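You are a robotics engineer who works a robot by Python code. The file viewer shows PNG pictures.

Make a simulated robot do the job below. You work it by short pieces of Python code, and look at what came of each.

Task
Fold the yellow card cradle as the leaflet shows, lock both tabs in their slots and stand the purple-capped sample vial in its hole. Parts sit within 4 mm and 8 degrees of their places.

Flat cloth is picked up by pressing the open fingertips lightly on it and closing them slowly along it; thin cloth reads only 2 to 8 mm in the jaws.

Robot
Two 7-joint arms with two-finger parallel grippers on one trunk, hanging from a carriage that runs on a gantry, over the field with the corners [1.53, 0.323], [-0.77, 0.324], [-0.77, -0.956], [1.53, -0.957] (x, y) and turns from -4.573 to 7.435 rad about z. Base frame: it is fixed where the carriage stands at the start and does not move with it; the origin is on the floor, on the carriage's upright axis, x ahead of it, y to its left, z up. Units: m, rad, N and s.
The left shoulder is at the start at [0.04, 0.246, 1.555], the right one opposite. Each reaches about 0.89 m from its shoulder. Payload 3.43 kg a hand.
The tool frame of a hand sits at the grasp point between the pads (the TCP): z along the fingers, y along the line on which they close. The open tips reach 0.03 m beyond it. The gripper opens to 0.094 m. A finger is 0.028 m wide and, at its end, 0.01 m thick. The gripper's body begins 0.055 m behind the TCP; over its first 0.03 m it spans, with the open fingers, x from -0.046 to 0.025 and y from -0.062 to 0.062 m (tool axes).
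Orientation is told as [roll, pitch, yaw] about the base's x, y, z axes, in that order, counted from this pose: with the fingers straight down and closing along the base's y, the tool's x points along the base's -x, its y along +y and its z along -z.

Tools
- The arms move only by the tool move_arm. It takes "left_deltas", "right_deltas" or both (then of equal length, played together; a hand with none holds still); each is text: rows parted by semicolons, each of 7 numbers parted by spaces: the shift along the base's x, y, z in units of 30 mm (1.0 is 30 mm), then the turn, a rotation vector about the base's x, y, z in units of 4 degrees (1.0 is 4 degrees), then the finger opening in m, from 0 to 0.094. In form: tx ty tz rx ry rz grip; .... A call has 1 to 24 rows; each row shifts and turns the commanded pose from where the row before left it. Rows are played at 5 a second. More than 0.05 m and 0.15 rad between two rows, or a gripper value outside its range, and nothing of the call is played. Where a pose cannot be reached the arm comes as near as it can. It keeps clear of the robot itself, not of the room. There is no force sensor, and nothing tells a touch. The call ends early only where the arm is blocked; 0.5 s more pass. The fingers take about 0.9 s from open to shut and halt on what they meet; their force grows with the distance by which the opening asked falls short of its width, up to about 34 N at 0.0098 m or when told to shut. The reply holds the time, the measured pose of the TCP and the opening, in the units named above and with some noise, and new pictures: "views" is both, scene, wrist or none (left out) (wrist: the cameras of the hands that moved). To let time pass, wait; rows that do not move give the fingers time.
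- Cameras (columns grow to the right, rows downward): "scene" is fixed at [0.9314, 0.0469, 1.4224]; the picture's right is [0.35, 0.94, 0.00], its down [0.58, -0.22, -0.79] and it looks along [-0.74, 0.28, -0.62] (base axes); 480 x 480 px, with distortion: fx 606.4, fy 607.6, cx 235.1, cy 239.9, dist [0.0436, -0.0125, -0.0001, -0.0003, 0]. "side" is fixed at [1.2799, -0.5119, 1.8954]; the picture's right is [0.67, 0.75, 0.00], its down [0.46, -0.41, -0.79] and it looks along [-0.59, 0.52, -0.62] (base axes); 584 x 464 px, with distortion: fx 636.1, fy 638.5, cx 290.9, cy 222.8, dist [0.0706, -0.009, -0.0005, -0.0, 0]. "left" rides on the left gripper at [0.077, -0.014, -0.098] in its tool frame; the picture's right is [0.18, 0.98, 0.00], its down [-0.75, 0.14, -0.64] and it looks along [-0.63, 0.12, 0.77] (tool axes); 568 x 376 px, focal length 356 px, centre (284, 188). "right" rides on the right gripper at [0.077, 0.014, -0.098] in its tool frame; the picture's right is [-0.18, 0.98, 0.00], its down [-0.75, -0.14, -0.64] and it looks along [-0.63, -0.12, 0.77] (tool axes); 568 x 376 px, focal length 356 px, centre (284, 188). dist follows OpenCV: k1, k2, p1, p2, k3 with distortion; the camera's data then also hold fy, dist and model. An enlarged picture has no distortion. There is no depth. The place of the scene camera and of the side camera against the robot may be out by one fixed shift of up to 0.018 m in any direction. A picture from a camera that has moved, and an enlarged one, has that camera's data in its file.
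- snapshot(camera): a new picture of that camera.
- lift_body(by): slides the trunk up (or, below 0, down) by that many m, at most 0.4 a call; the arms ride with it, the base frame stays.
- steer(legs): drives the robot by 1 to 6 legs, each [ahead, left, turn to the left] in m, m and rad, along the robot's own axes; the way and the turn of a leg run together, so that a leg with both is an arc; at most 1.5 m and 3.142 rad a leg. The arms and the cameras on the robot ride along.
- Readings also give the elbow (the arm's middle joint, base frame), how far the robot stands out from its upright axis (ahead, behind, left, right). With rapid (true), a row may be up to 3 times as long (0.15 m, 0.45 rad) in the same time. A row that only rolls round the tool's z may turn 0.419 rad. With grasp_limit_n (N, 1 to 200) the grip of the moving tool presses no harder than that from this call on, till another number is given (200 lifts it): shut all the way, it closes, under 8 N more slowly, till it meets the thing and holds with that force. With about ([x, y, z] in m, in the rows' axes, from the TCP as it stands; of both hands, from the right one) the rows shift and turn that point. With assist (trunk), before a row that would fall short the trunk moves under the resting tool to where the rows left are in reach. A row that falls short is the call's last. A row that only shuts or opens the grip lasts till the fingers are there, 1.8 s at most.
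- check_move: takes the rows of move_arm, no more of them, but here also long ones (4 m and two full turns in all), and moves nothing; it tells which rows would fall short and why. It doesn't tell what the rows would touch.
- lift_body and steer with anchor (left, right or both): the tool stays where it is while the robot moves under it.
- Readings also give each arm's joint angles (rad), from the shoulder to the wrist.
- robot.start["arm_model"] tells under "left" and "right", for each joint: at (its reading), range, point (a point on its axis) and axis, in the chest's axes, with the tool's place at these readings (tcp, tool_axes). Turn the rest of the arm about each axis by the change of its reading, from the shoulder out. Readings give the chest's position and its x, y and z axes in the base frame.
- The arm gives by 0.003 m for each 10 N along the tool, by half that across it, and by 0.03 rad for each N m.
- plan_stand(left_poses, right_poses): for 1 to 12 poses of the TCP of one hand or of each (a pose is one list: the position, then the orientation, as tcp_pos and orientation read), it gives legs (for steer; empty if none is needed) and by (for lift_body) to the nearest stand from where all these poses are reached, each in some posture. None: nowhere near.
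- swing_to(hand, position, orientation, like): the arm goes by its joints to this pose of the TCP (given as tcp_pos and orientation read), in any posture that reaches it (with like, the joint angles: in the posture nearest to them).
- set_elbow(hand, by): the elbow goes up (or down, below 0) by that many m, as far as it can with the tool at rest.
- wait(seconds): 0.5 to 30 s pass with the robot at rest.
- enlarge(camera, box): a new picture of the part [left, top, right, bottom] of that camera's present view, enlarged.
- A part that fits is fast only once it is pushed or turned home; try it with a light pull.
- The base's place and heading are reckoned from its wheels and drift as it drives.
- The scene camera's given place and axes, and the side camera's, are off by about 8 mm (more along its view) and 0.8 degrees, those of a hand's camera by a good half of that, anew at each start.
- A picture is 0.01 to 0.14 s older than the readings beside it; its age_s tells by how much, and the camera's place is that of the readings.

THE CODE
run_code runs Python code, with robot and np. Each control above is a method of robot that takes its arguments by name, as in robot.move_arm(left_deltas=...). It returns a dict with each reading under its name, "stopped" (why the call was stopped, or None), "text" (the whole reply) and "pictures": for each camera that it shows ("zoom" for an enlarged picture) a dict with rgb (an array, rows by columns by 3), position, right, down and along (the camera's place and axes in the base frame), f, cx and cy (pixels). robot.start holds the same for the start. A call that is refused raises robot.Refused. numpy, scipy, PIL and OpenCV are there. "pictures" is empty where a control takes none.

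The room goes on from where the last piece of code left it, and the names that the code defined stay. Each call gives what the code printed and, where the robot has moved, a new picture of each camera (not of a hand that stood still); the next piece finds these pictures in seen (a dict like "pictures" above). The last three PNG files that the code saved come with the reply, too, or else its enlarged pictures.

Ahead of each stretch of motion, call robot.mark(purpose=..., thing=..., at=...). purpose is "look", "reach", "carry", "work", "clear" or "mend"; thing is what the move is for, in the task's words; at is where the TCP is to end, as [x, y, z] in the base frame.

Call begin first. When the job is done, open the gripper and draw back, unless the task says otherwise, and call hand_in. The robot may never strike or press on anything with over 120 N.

Request:
begin()

```text
The code runs in /workdir/runs/start0.
t: 0.0
left_tcp_pos: [0.2521, 0.3882, 1.1172]
left_orientation: [-0.001, 0.0, 0.0]
left_grip_width: 0.094
left_joint angles: [-0.382, -0.096, 0.435, 2.258, 0.251, -1.881, -0.679]
left_elbow: [-0.0618, 0.2286, 1.2323]
right_tcp_pos: [0.5332, 0.0329, 1.0628]
right_orientation: [0.0, 0.001, -0.001]
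right_grip_width: 0.0937
right_joint angles: [0.503, -0.258, -0.433, 1.009, -0.124, -1.569, 0.623]
right_elbow: [0.2218, -0.1494, 1.2834]
trunk travel left (down, up): [-0.708, 0.073]
robot x, y, heading: [-0.0026, -0.0019, 0.001]
stands out: [0.587, 0.136, 0.45, 0.316]
chest position: [-0.0004, 0.0, 1.5538]
chest axes: [[1.0, 0.0, 0.0], [0.0, 1.0, 0.0], [0.0, 0.0, 1.0]]
at 0 s; pictures: scene, right, left, side
```

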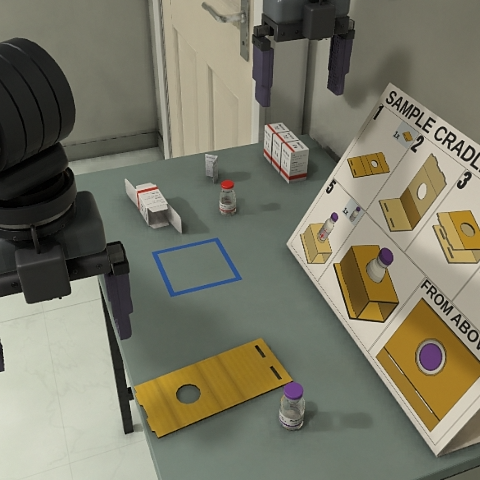

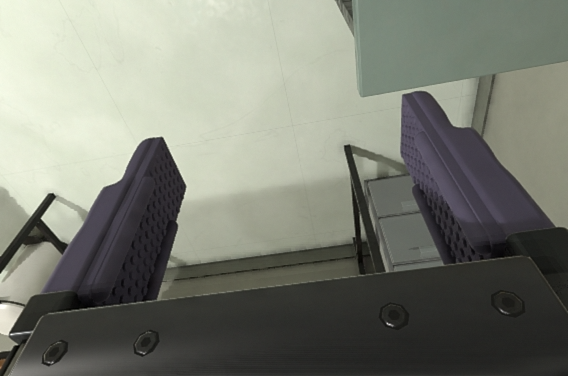

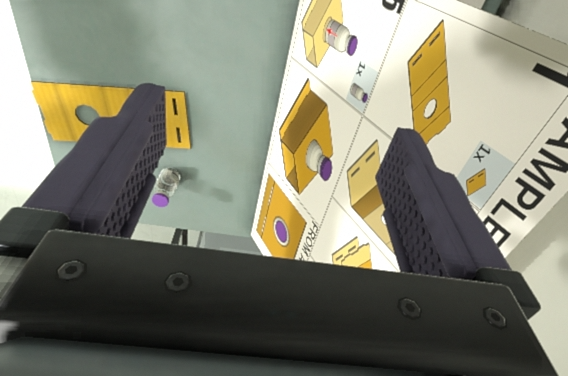

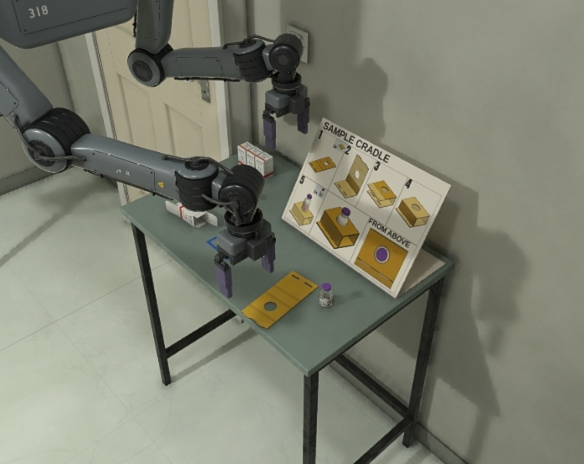

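```python
from PIL import Image
import cv2
def save(p,name):
    Image.fromarray(np.asarray(p['rgb']).astype(np.uint8)).save(name)
print(robot.start.keys())
for k,v in robot.start['pictures'].items():
    print(k,{a:b for a,b in v.items() if a!='rgb'})
print(robot.start['arm_model'])
r=robot.enlarge(camera='side',box=[275,110,465,300]); save(r['pictures']['zoom'],'a.png')
r=robot.enlarge(camera='side',box=[230,250,350,350]); save(r['pictures']['zoom'],'b.png')
r=robot.enlarge(camera='scene',box=[120,300,320,460]); save(r['pictures']['zoom'],'c.png')
print(r['text'])
print({a:b for a,b in r['pictures']['zoom'].items() if a!='rgb'})
```

```text
dict_keys(['stopped', 'text', 't', 'left_tcp_pos', 'left_orientation', 'left_grip_width', 'left_joint angles', 'left_elbow', 'right_tcp_pos', 'right_orientation', 'right_grip_width', 'right_joint angles', 'right_elbow', 'trunk travel left (down, up)', 'robot x, y, heading', 'stands out', 'chest position', 'chest axes', 'pictures', 'arm_model'])
scene {'position': array([0.9314, 0.0469, 1.4224]), 'right': array([0.353 , 0.9356, 0.    ]), 'down': array([ 0.5772, -0.2178, -0.787 ]), 'along': array([-0.7364,  0.2778, -0.6169]), 'f': 606.4, 'cx': 235.1, 'cy': 239.9, 'fy': 607.6, 'dist': array([ 0.0436, -0.0125, -0.0001, -0.0003,  0.    ]), 'model': 'radial', 'age_s': 0.051}
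right {'position': array([0.4567, 0.0496, 1.1592]), 'right': array([0.1841, 0.9829, 0.0011]), 'down': array([ 0.7524, -0.1417,  0.6433]), 'along': array([ 0.6324, -0.1177, -0.7656]), 'f': 355.5, 'cx': 284.0, 'cy': 188.0, 'age_s': 0.033}
left {'position': array([0.1749, 0.3747, 1.2165]), 'right': array([-1.833e-01,  9.830e-01,  3.000e-04]), 'down': array([0.753 , 0.1402, 0.643 ]), 'along': array([ 0.632 ,  0.1181, -0.7659]), 'f': 355.5, 'cx': 284.0, 'cy': 188.0, 'age_s': 0.025}
side {'position': array([ 1.2799, -0.5119,  1.8954]), 'right': array([0.6655, 0.7464, 0.    ]), 'down': array([ 0.4621, -0.412 , -0.7853]), 'along': array([-0.5862,  0.5226, -0.6191]), 'f': 636.1, 'cx': 290.9, 'cy': 222.8, 'fy': 638.5, 'dist': array([ 0.0706, -0.009 , -0.0005, -0.    ,  0.    ]), 'model': 'radial', 'age_s': 0.03}
{'left': {'at': [-0.38293, -0.09652, 0.43406, 2.25846, 0.25185, -1.88059, -0.67841], 'range': [[-1.15192, 2.96706], [-0.40143, 2.56563], [-2.56563, 2.56563], [0.03491, 2.51327], [-1.46608, 1.46608], [-2.00713, 2.00713], [-3.00197, 3.00197]], 'point': [[0.04, 0.1732, 0.0], [0.04, 0.2462, 0.0], [0.0022, 0.2364, -0.0938], [-0.0601, 0.2266, -0.3246], [0.1948, 0.3415, -0.2708], [0.2528, 0.3882, -0.247], [0.2528, 0.3882, -0.302]], 'axis': [[0.0, -1.0, 0.0], [0.9276, 0.0, -0.3736], [0.3719, 0.0964, 0.9233], [0.4228, -0.903, -0.076], [-0.2373, -0.1913, 0.9524], [0.6275, -0.7786, -0.0001], [0.0001, 0.0, 1.0]], 'slides': [False, False, False, False, False, False, False], 'tcp': [0.2528, 0.3882, -0.437], 'tool_axes': [[-1.0, 0.0, 0.0001], [0.0, 1.0, 0.0], [-0.0001, 0.0, -1.0]]}, 'right': {'at': [0.50318, -0.25744, -0.43267, 1.0088, -0.12339, -1.56905, 0.62256], 'range': [[-1.15192, 2.96706], [-0.40143, 2.56563], [-2.56563, 2.56563], [0.03491, 2.51327], [-1.46608, 1.46608], [-2.00713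, 2.00713], [-3.00197, 3.00197]], 'point': [[0.04, -0.1732, 0.0], [0.04, -0.2462, 0.0], [0.0874, -0.2203, -0.0861], [0.2212, -0.1472, -0.2704], [0.4697, -0.0117, -0.3022], [0.5332, 0.0338, -0.3023], [0.5332, 0.0339, -0.3573]], 'axis': [[0.0, -1.0, 0.0], [-0.8761, 0.0, -0.4822], [0.4663, 0.2546, -0.8472], [0.4788, -0.8779, -0.0003], [-0.0017, -0.0006, -1.0], [0.5831, -0.8124, -0.0006], [-0.0004, 0.0004, -1.0]], 'slides': [False, False, False, False, False, False, False], 'tcp': [0.5331, 0.0339, -0.4923], 'tool_axes': [[-1.0, 0.0, 0.0004], [0.0, 1.0, 0.0004], [-0.0004, 0.0004, -1.0]]}}
2.40 times; it has an f, cx and cy of its own
{'position': array([0.9314, 0.0469, 1.4224]), 'right': array([0.353 , 0.9356, 0.    ]), 'down': array([ 0.5772, -0.2178, -0.787 ]), 'along': array([-0.7364,  0.2778, -0.6169]), 'f': 1457.6, 'cx': 276.0, 'cy': -94.6, 'age_s': 0.051}
at 0 s; pictures: a.png, b.png, c.png
```

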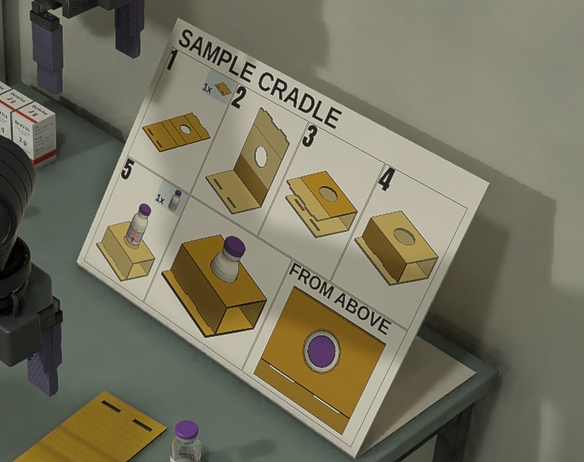

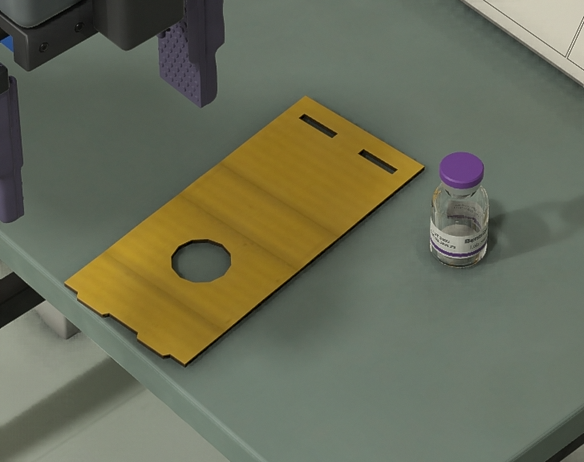

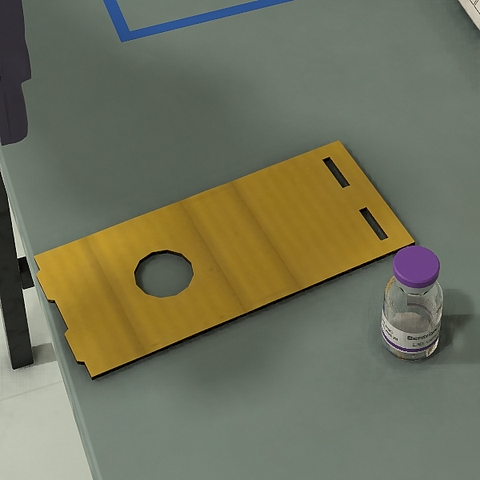

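```python
r=robot.enlarge(camera='side',box=[305,135,385,215]); save(r['pictures']['zoom'],'a.png')
r=robot.enlarge(camera='side',box=[355,160,435,240]); save(r['pictures']['zoom'],'b.png')
r=robot.enlarge(camera='scene',box=[330,130,480,280]); save(r['pictures']['zoom'],'c.png')
```

```text
at 0 s; pictures: a.png, b.png, c.png
```

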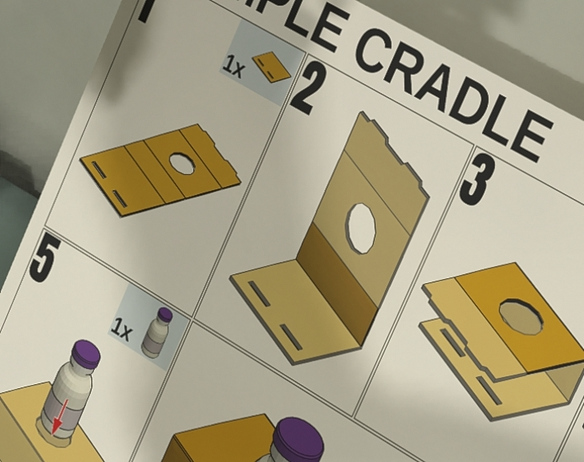

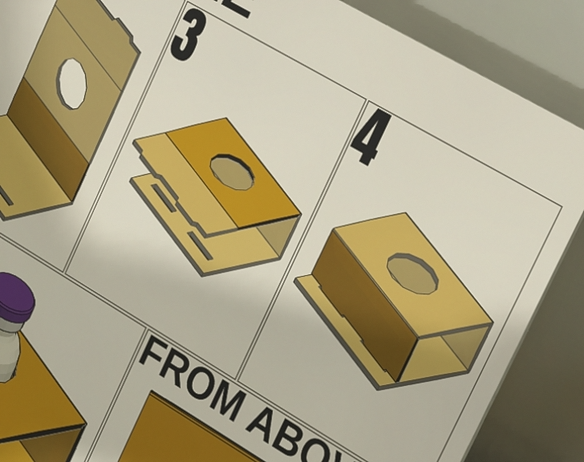

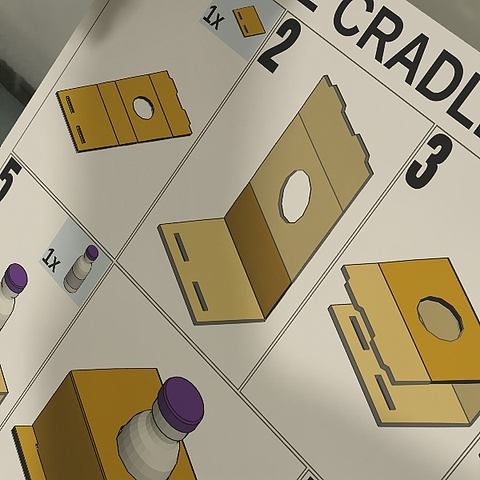

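```python
r=robot.enlarge(camera='scene',box=[285,190,425,330]); save(r['pictures']['zoom'],'a.png')
r=robot.enlarge(camera='scene',box=[350,270,480,440]); save(r['pictures']['zoom'],'b.png')
r=robot.enlarge(camera='left',box=[20,60,220,220]); save(r['pictures']['zoom'],'c.png')
```

```text
at 0 s; pictures: a.png, b.png, c.png
```

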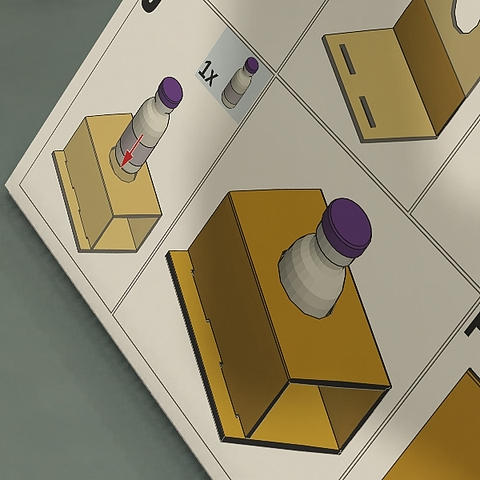

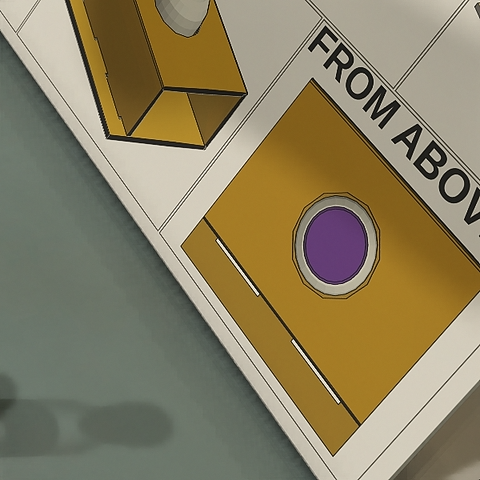

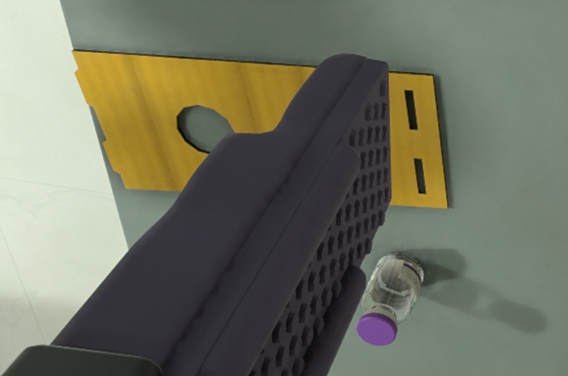

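```python
Z={}
def zoom(cam,box,name,scale=2):
    r=robot.enlarge(camera=cam,box=box); p=r['pictures']['zoom']; Z[name]=p
    im=Image.fromarray(np.asarray(p['rgb']).astype(np.uint8))
    if scale!=1: im=im.resize((im.width*scale,im.height*scale),Image.BICUBIC)
    im.save(name+'.png'); return p
zoom('scene',[125,360,215,450],'s1')
zoom('scene',[215,325,315,435],'s2')
zoom('side',[238,262,340,342],'d1')
for k in Z: print(k,Z[k]['rgb'].shape,Z[k]['f'],Z[k]['cx'],Z[k]['cy'])
```

```text
s1 (480, 480, 3) 3240.1 586.5 -636.9
s2 (480, 480, 3) 2669.4 108.5 -373.6
d1 (462, 584, 3) 3645.0 302.7 -220.4
at 0 s; pictures: s1.png, s2.png, d1.png
```

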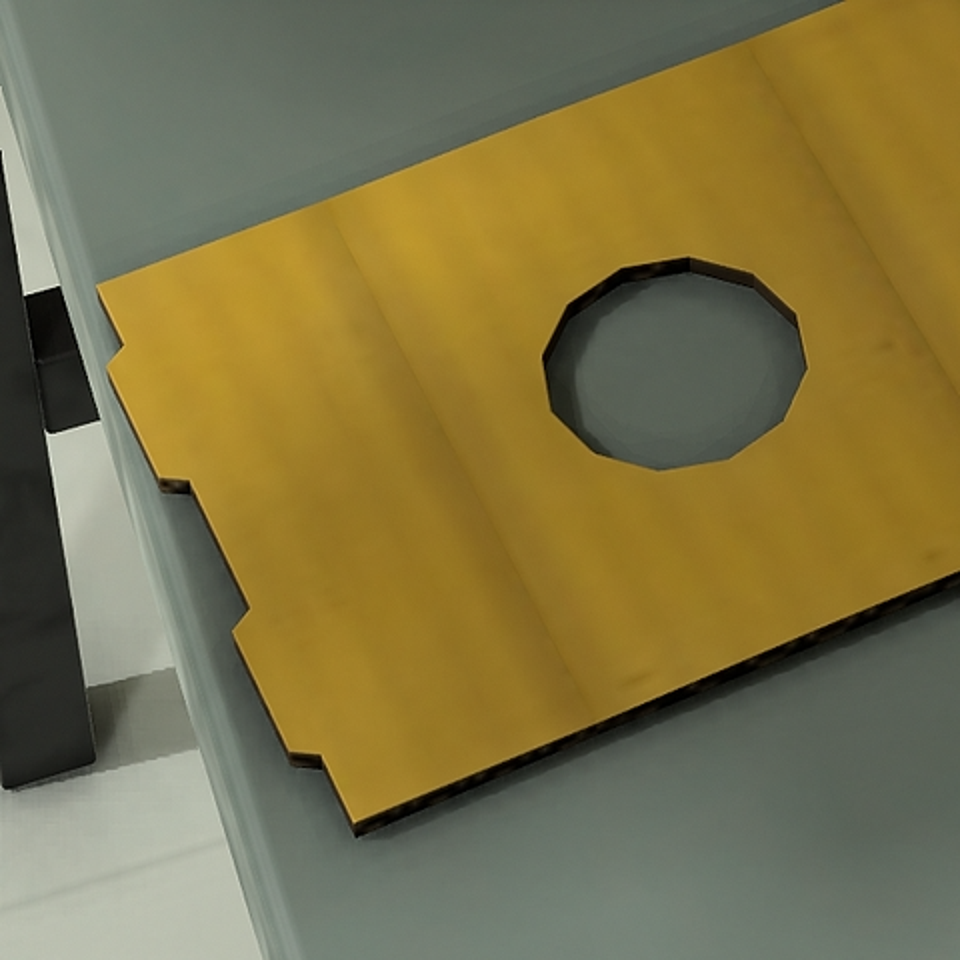

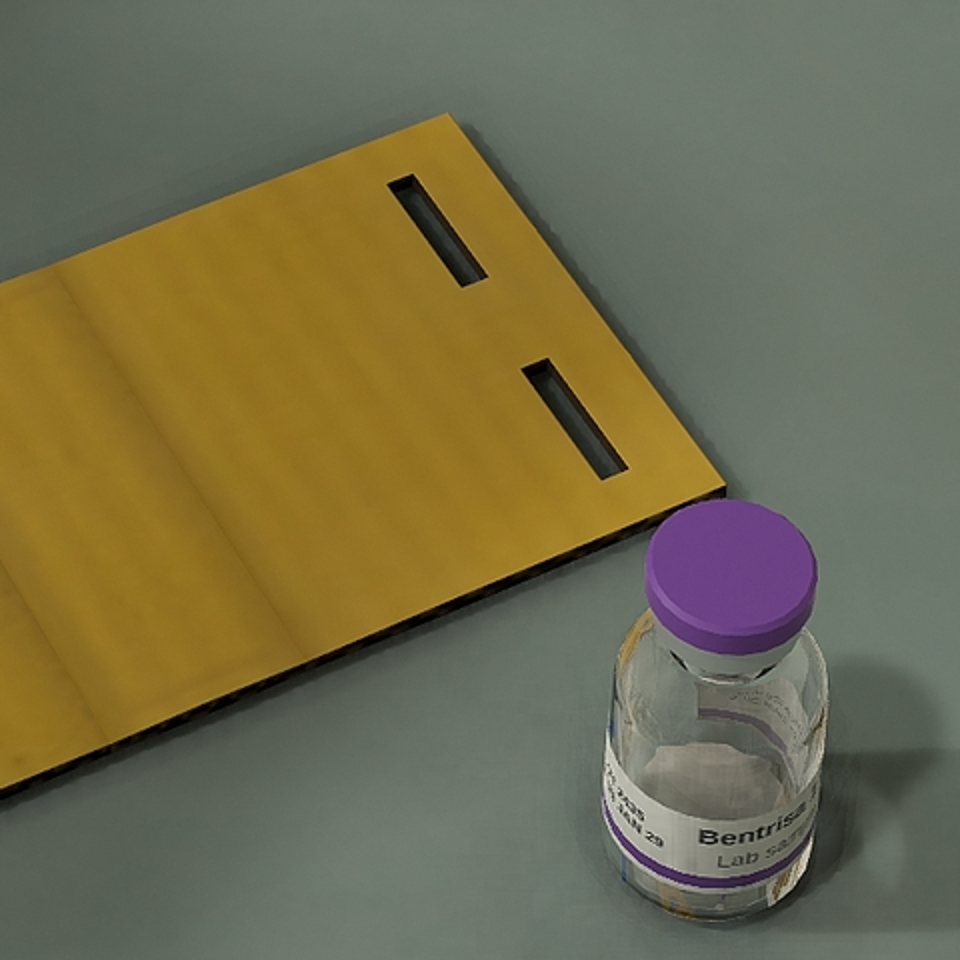

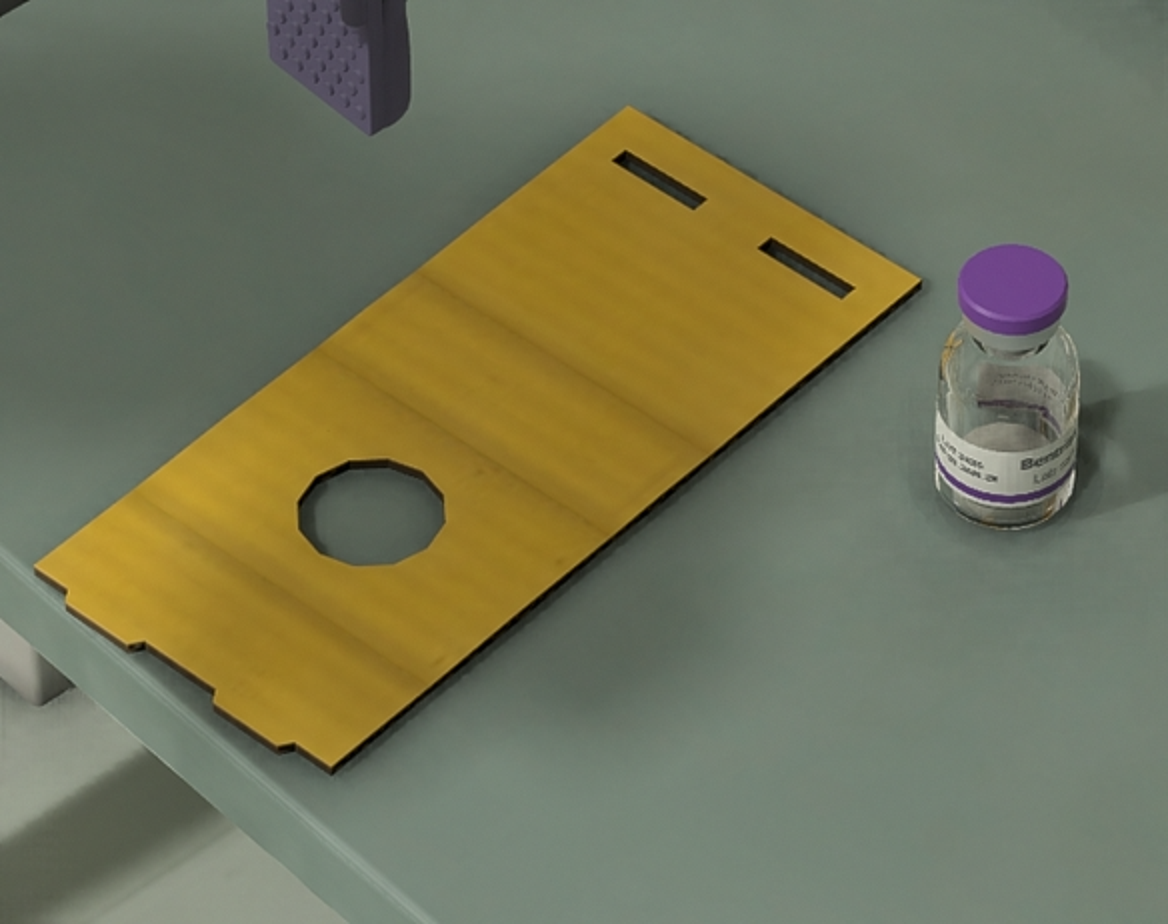

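```python
def ray(p,u,v,s=1):
    # u,v in a picture scaled by s
    u=(u+0.5)/s-0.5 if False else u/s; v=v/s
    x=(u-p['cx'])/p['f']; y=(v-p['cy'])/p.get('fy',p['f'])
    if 'dist' in p:
        K=np.array([[p['f'],0,p['cx']],[0,p['fy'],p['cy']],[0,0,1]])
        x,y=cv2.undistortPoints(np.array([[[u,v]]],float),K,p['dist'])[0,0]
    d=x*p['right']+y*p['down']+p['along']
    return np.array(p['position']),d/np.linalg.norm(d)
def tri(rays):
    A=np.zeros((3,3));b=np.zeros(3)
    for o,d in rays:
        M=np.eye(3)-np.outer(d,d);A+=M;b+=M@o
    X=np.linalg.solve(A,b)
    return X,[np.linalg.norm(np.cross(X-o,d)) for o,d in rays]
def onz(r,z):
    o,d=r; return o+d*(z-o[2])/d[2]
def proj(p,X,s=1):
    d=np.asarray(X)-p['position']
    x=d@p['right']/(d@p['along']); y=d@p['down']/(d@p['along'])
    if 'dist' in p:
        r2=x*x+y*y;k=p['dist'];m=1+k[0]*r2+k[1]*r2*r2;x*=m;y*=m
    return np.array([(x*p['f']+p['cx'])*s,(y*p.get('fy',p['f'])+p['cy'])*s])
np.set_printoptions(precision=4,suppress=True,linewidth=160)
pts={
'tab_-x':(('s1',97,285),('d1',34,568)),
'tab_+x':(('s1',355,823),('d1',332,767)),
'base_-x':(('s2',447,113),('d1',628,106)),
'base_+x':(('s2',726,485),('d1',921,279)),
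'slot1_a':(('s2',414,174),('d1',625,150)),
'slot1_b':(('s2',387,184),('d1',611,161)),
'slot1_c':(('s2',488,277),('d1',707,199)),
'slot1_d':(('s2',463,288),('d1',694,210)),
'slot2_a':(('s2',548,358),('d1',771,238)),
'slot2_b':(('s2',521,369),('d1',757,249)),
'slot2_c':(('s2',629,468),('d1',855,288)),
'slot2_d':(('s2',603,480),('d1',842,299)),
'c1_-x':(('s2',54,264),('d1',420,270)),
'c1_+x':(('s2',308,661),('d1',714,452)),
'c2_-x':(('s1',748,40),('d1',320,347)),
'c2_+x':(('s2',107,745),('d1',612,538)),
'c3_-x':(('s1',328,198),('d1',135,490)),
'c3_+x':(('s1',594,724),('d1',432,686)),
't1a':(('s1',123,346),('d1',67,589)),
't1b':(('s1',106,368),('d1',66,604)),
't1c':(('s1',160,478),('d1',129,646)),
't1d':(('s1',190,481),('d1',146,642)),
't2a':(('s1',249,609),('d1',215,689)),
't2b':(('s1',232,632),('d1',214,704)),
't2c':(('s1',290,752),('d1',280,748)),
't2d':(('s1',322,755),('d1',296,743)),
'hole':(('s1',674,363),('d1',371,512)),
'cap':(('s2',731,564),('d1',1013,283)),
}
P={}
for k,v in pts.items():
    X,e=tri([ray(Z[n],u,w,2) for n,u,w in v]);P[k]=X;print(k,X,np.round(e,4))
zoom('left',[20,70,120,160],'l1')
zoom('left',[130,80,220,215],'l2')
```

```text
tab_-x [0.4167 0.1017 0.7958] [0.0037 0.0037]
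tab_+x [0.5025 0.1106 0.7998] [0.0036 0.0036]
base_-x [0.394  0.2877 0.7941] [0.0051 0.0051]
base_+x [0.4819 0.2944 0.8007] [0.005 0.005]
slot1_a [0.4042 0.2777 0.7942] [0.0051 0.0051]
slot1_b [0.4051 0.2728 0.7946] [0.005 0.005]
slot1_c [0.4295 0.2793 0.7964] [0.005 0.005]
slot1_d [0.4302 0.2749 0.7964] [0.005 0.005]
slot2_a [0.4483 0.281  0.7973] [0.0049 0.0049]
slot2_b [0.4489 0.2763 0.7974] [0.0049 0.0049]
slot2_c [0.473  0.2831 0.799 ] [0.0048 0.0048]
slot2_d [0.4738 0.2785 0.7992] [0.0048 0.0048]
c1_-x [0.4042 0.2179 0.7965] [0.0046 0.0046]
c1_+x [0.4913 0.225  0.8025] [0.0044 0.0044]
c2_-x [0.4079 0.1866 0.7967] [0.0044 0.0044]
c2_+x [0.4936 0.1941 0.8003] [0.0041 0.0041]
c3_-x [0.4136 0.1311 0.7961] [0.0039 0.0039]
c3_+x [0.5007 0.1388 0.8015] [0.0038 0.0038]
t1a [0.4272 0.1024 0.797 ] [0.004 0.004]
t1b [0.43   0.0997 0.797 ] [0.0037 0.0037]
t1c [0.4482 0.1018 0.7975] [0.0036 0.0036]
t1d [0.4499 0.105  0.7978] [0.0037 0.0037]
t2a [0.4701 0.1069 0.7987] [0.0038 0.0038]
t2b [0.4727 0.1043 0.7986] [0.0035 0.0035]
t2c [0.4912 0.1063 0.7994] [0.0034 0.0034]
t2d [0.4925 0.1096 0.7994] [0.0036 0.0036]
hole [0.4532 0.1627 0.798 ] [0.0042 0.0042]
cap [0.5345 0.2673 0.8558] [0.004 0.004]
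at 0 s; pictures: l1.png, l2.png
```

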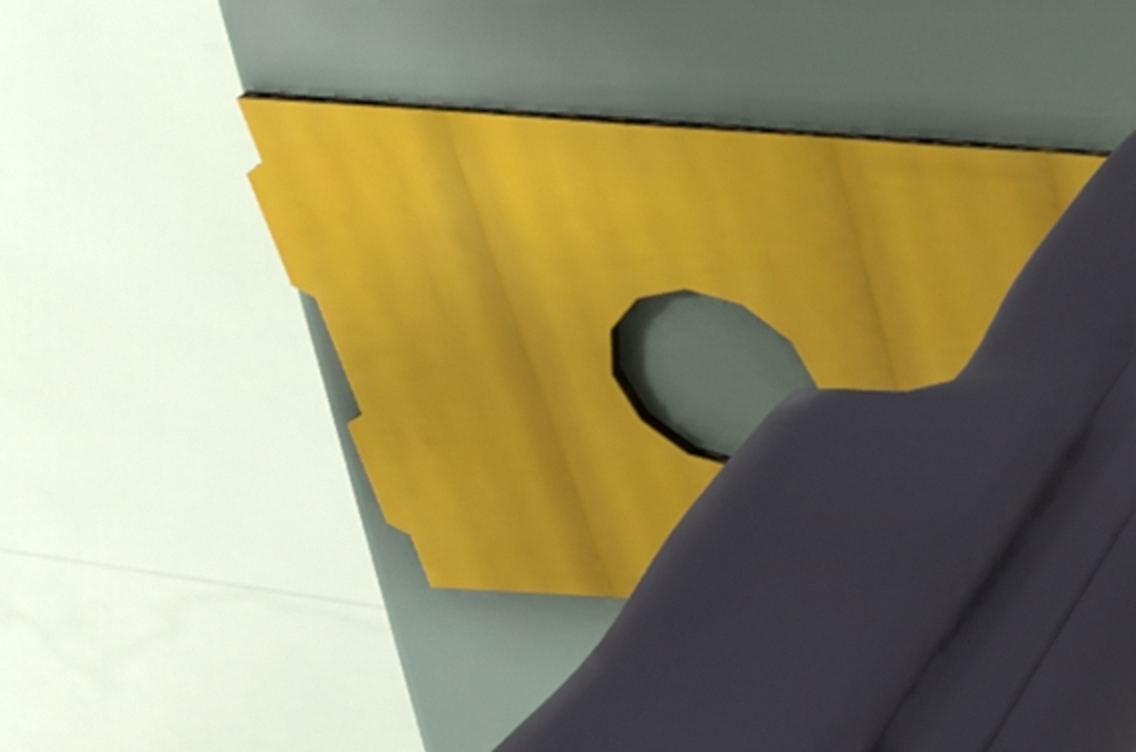

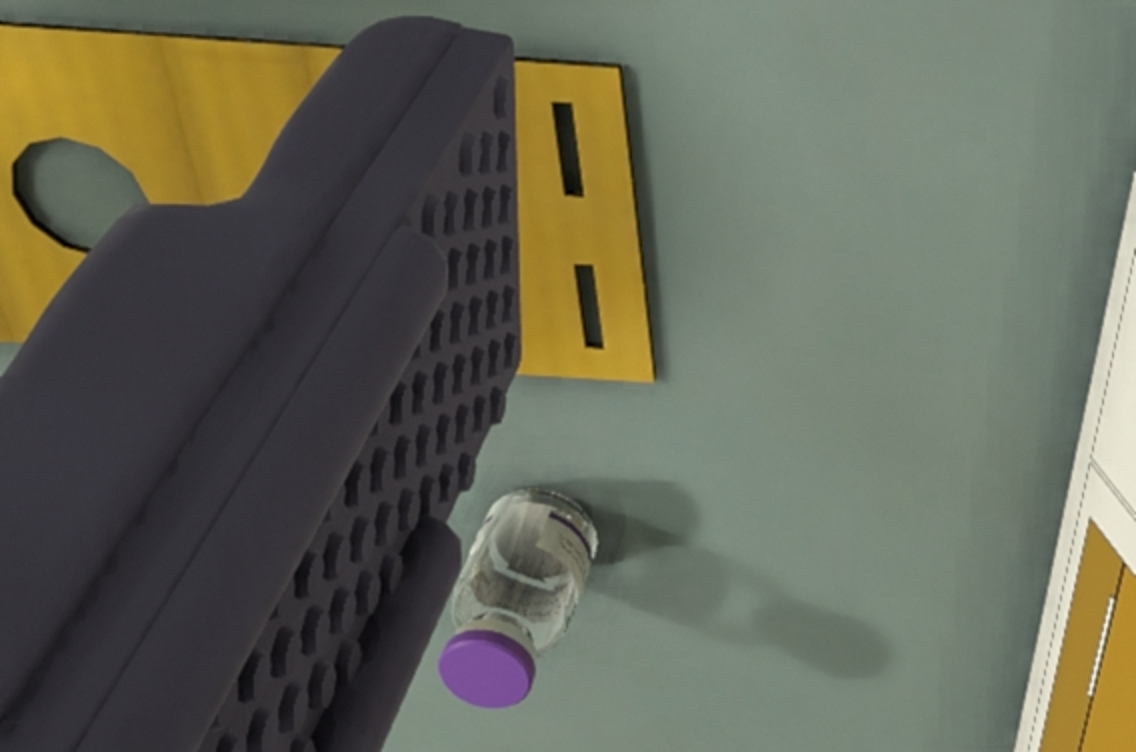

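```python
zoom('side',[195,160,315,310],'g1')
zoom('scene',[240,0,370,120],'g2')
zoom('side',[245,25,345,155],'g3')
```

```text
at 0 s; pictures: g1.png, g2.png, g3.png
```

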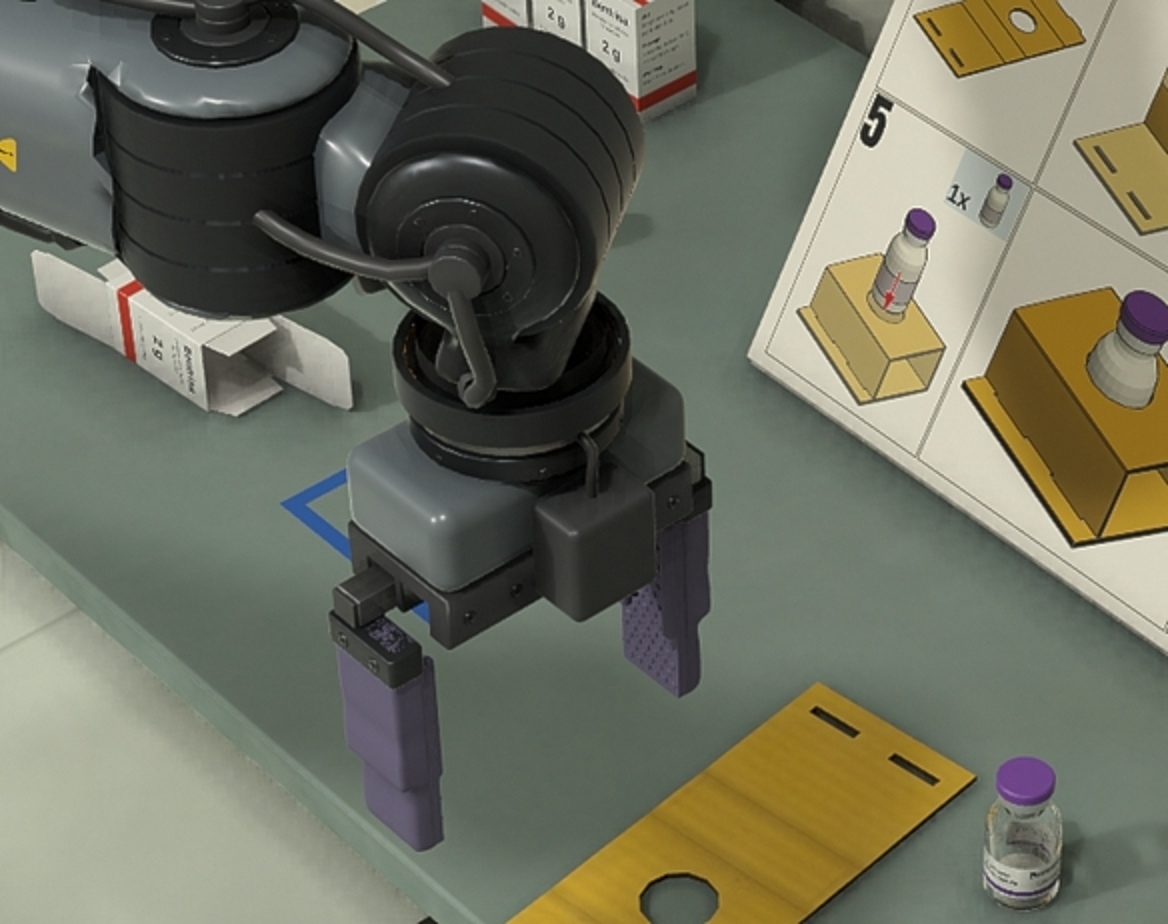

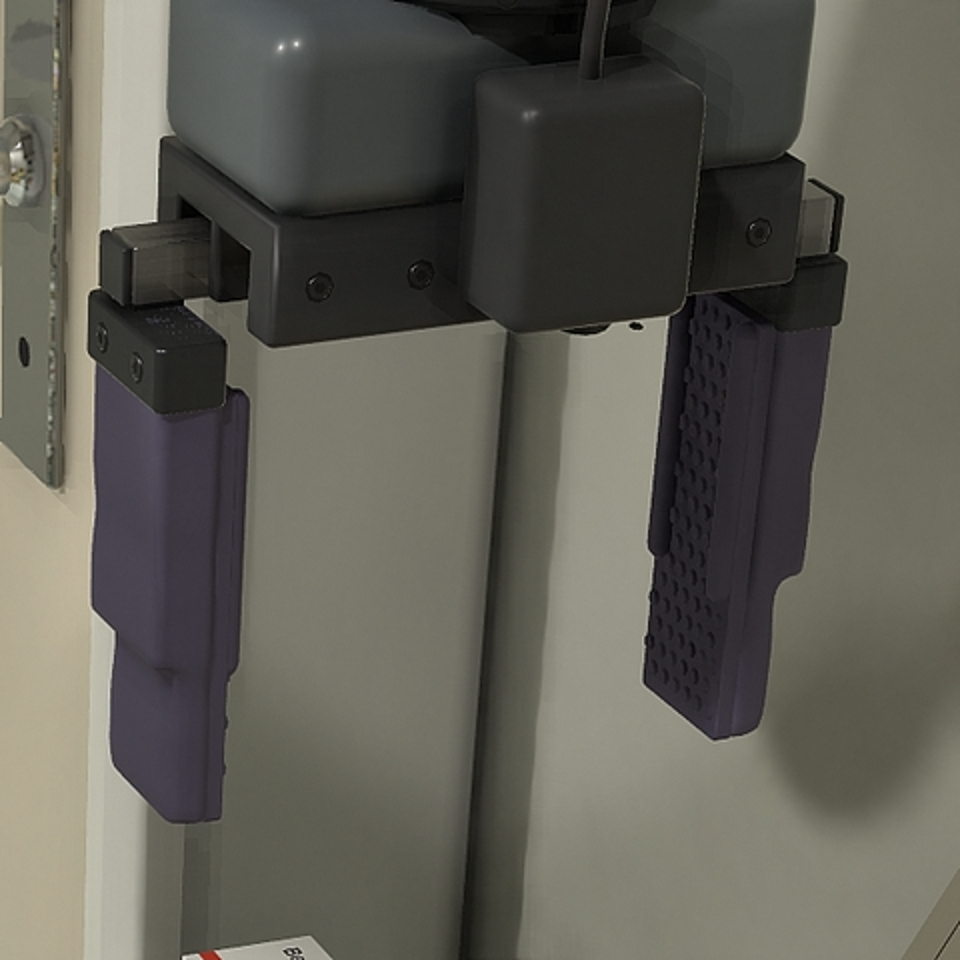

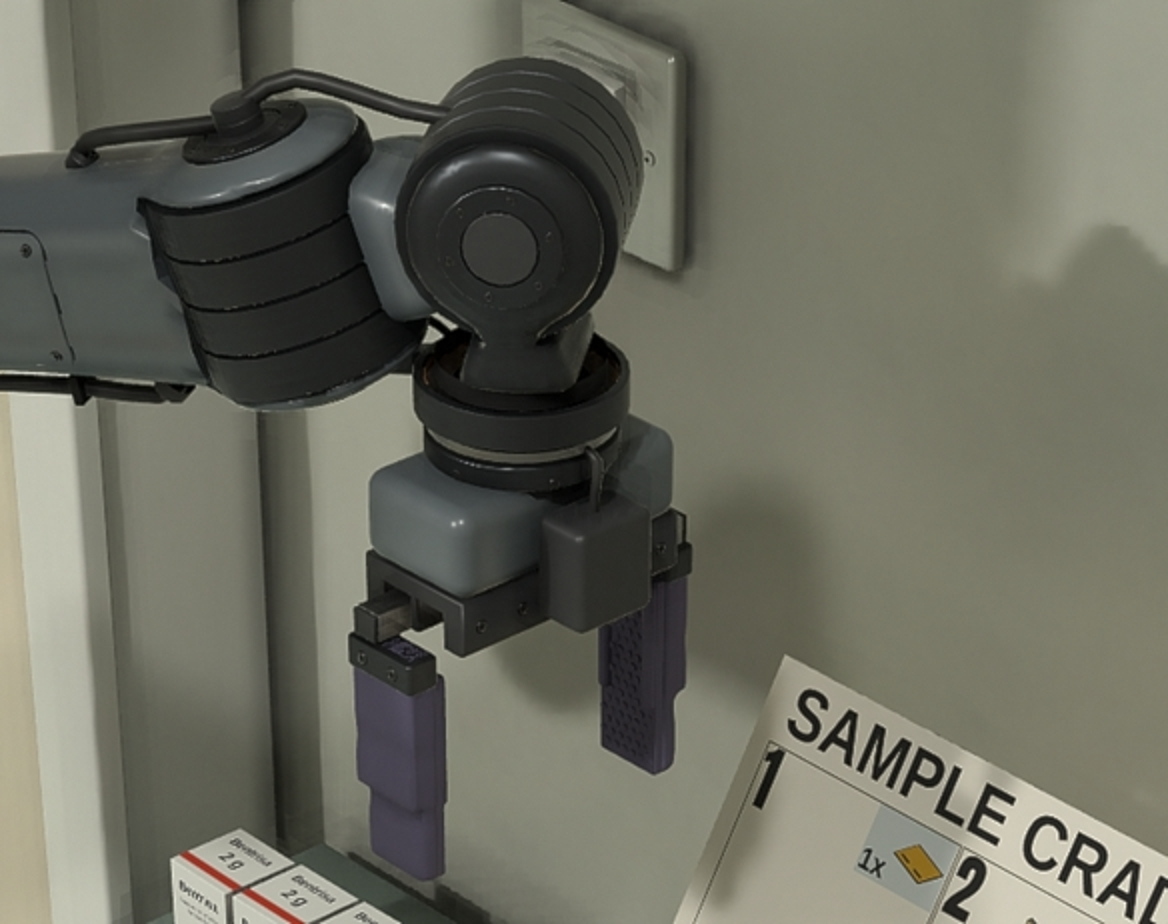

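```python
zoom('scene',[70,235,180,345],'g4')
zoom('side',[205,230,295,302],'g5')
zoom('side',[245,85,335,157],'g6')
```

```text
at 0 s; pictures: g4.png, g5.png, g6.png
```

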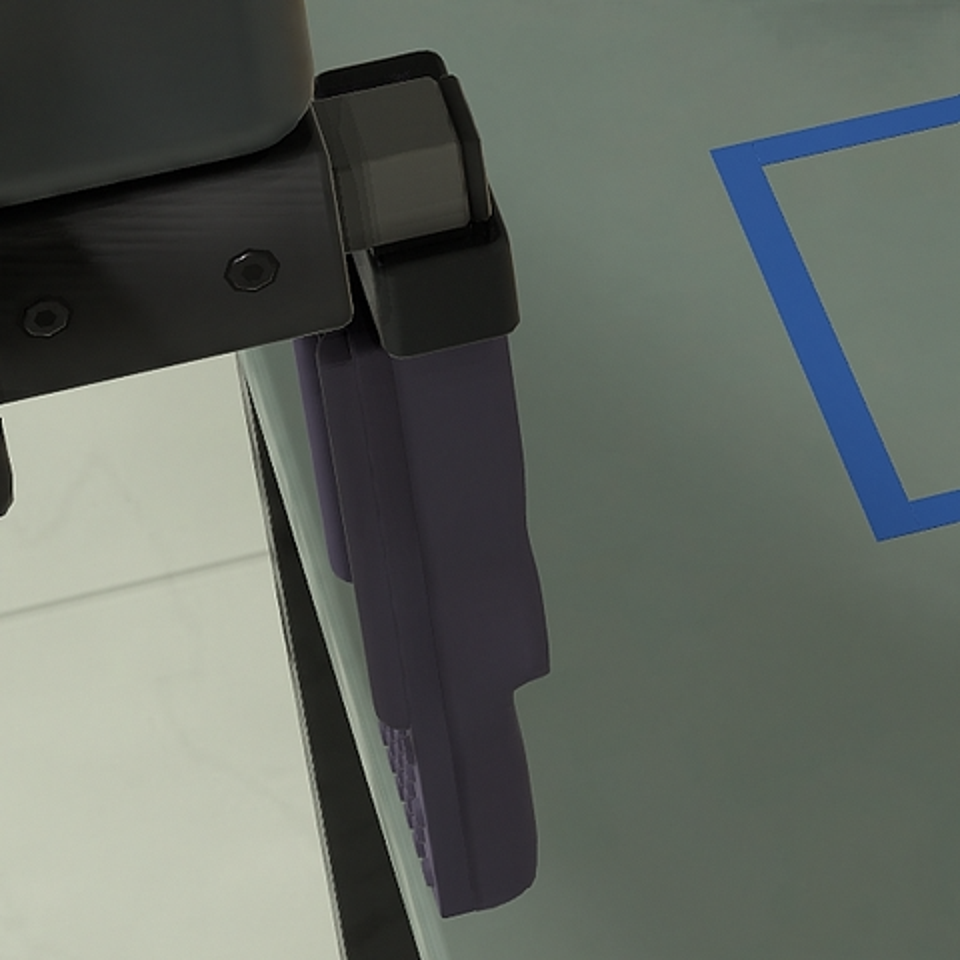

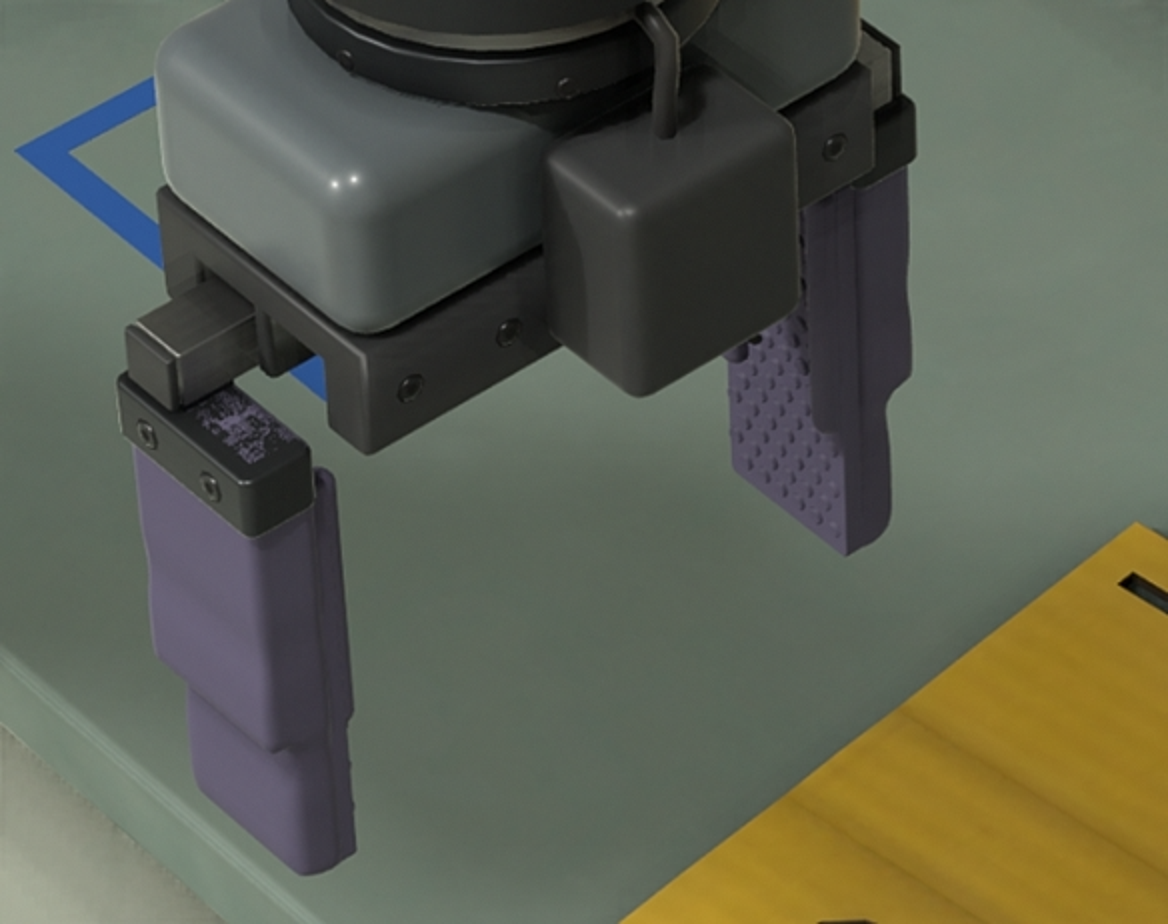

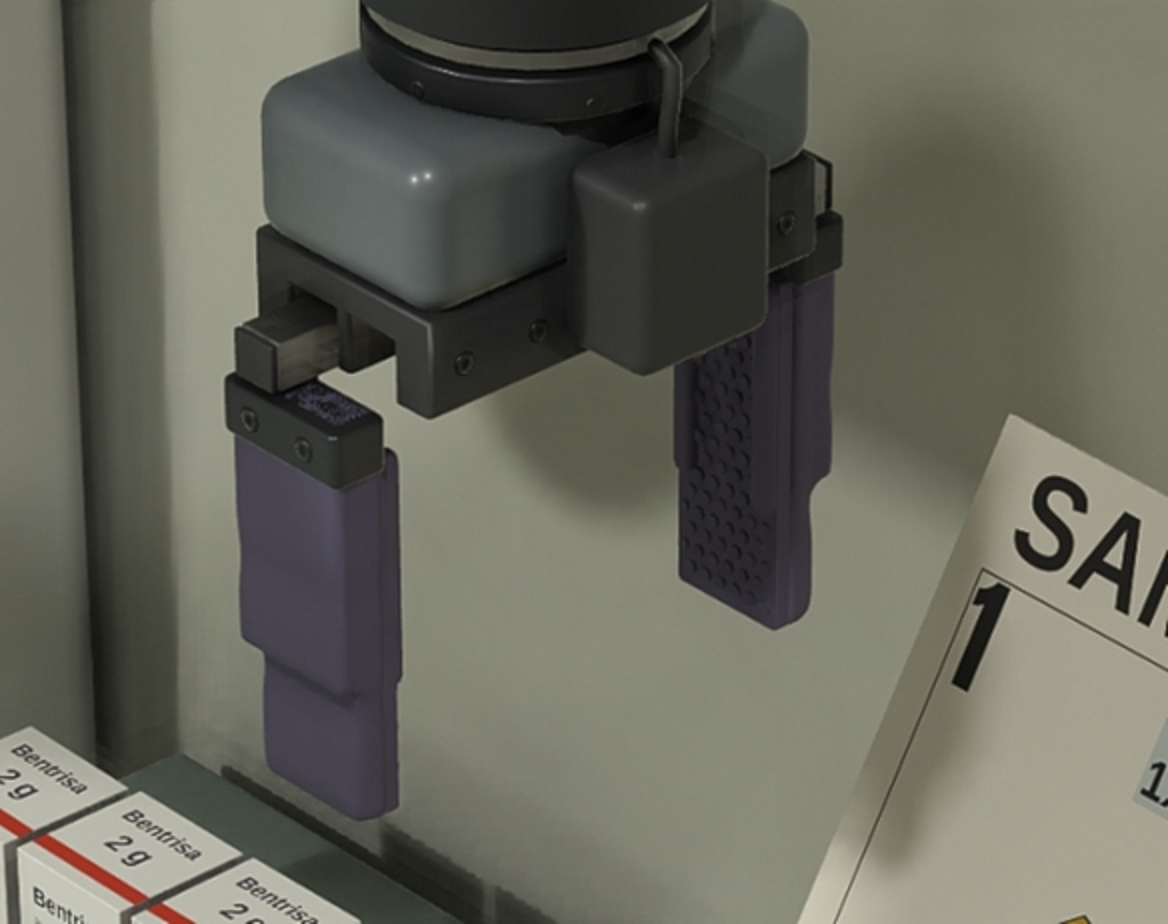

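```python
zoom('left',[110,60,450,240],'w1')
zoom('right',[110,60,450,240],'w2')
zoom('side',[270,240,470,400],'t1')
```

```text
at 0 s; pictures: w1.png, w2.png, t1.png
```

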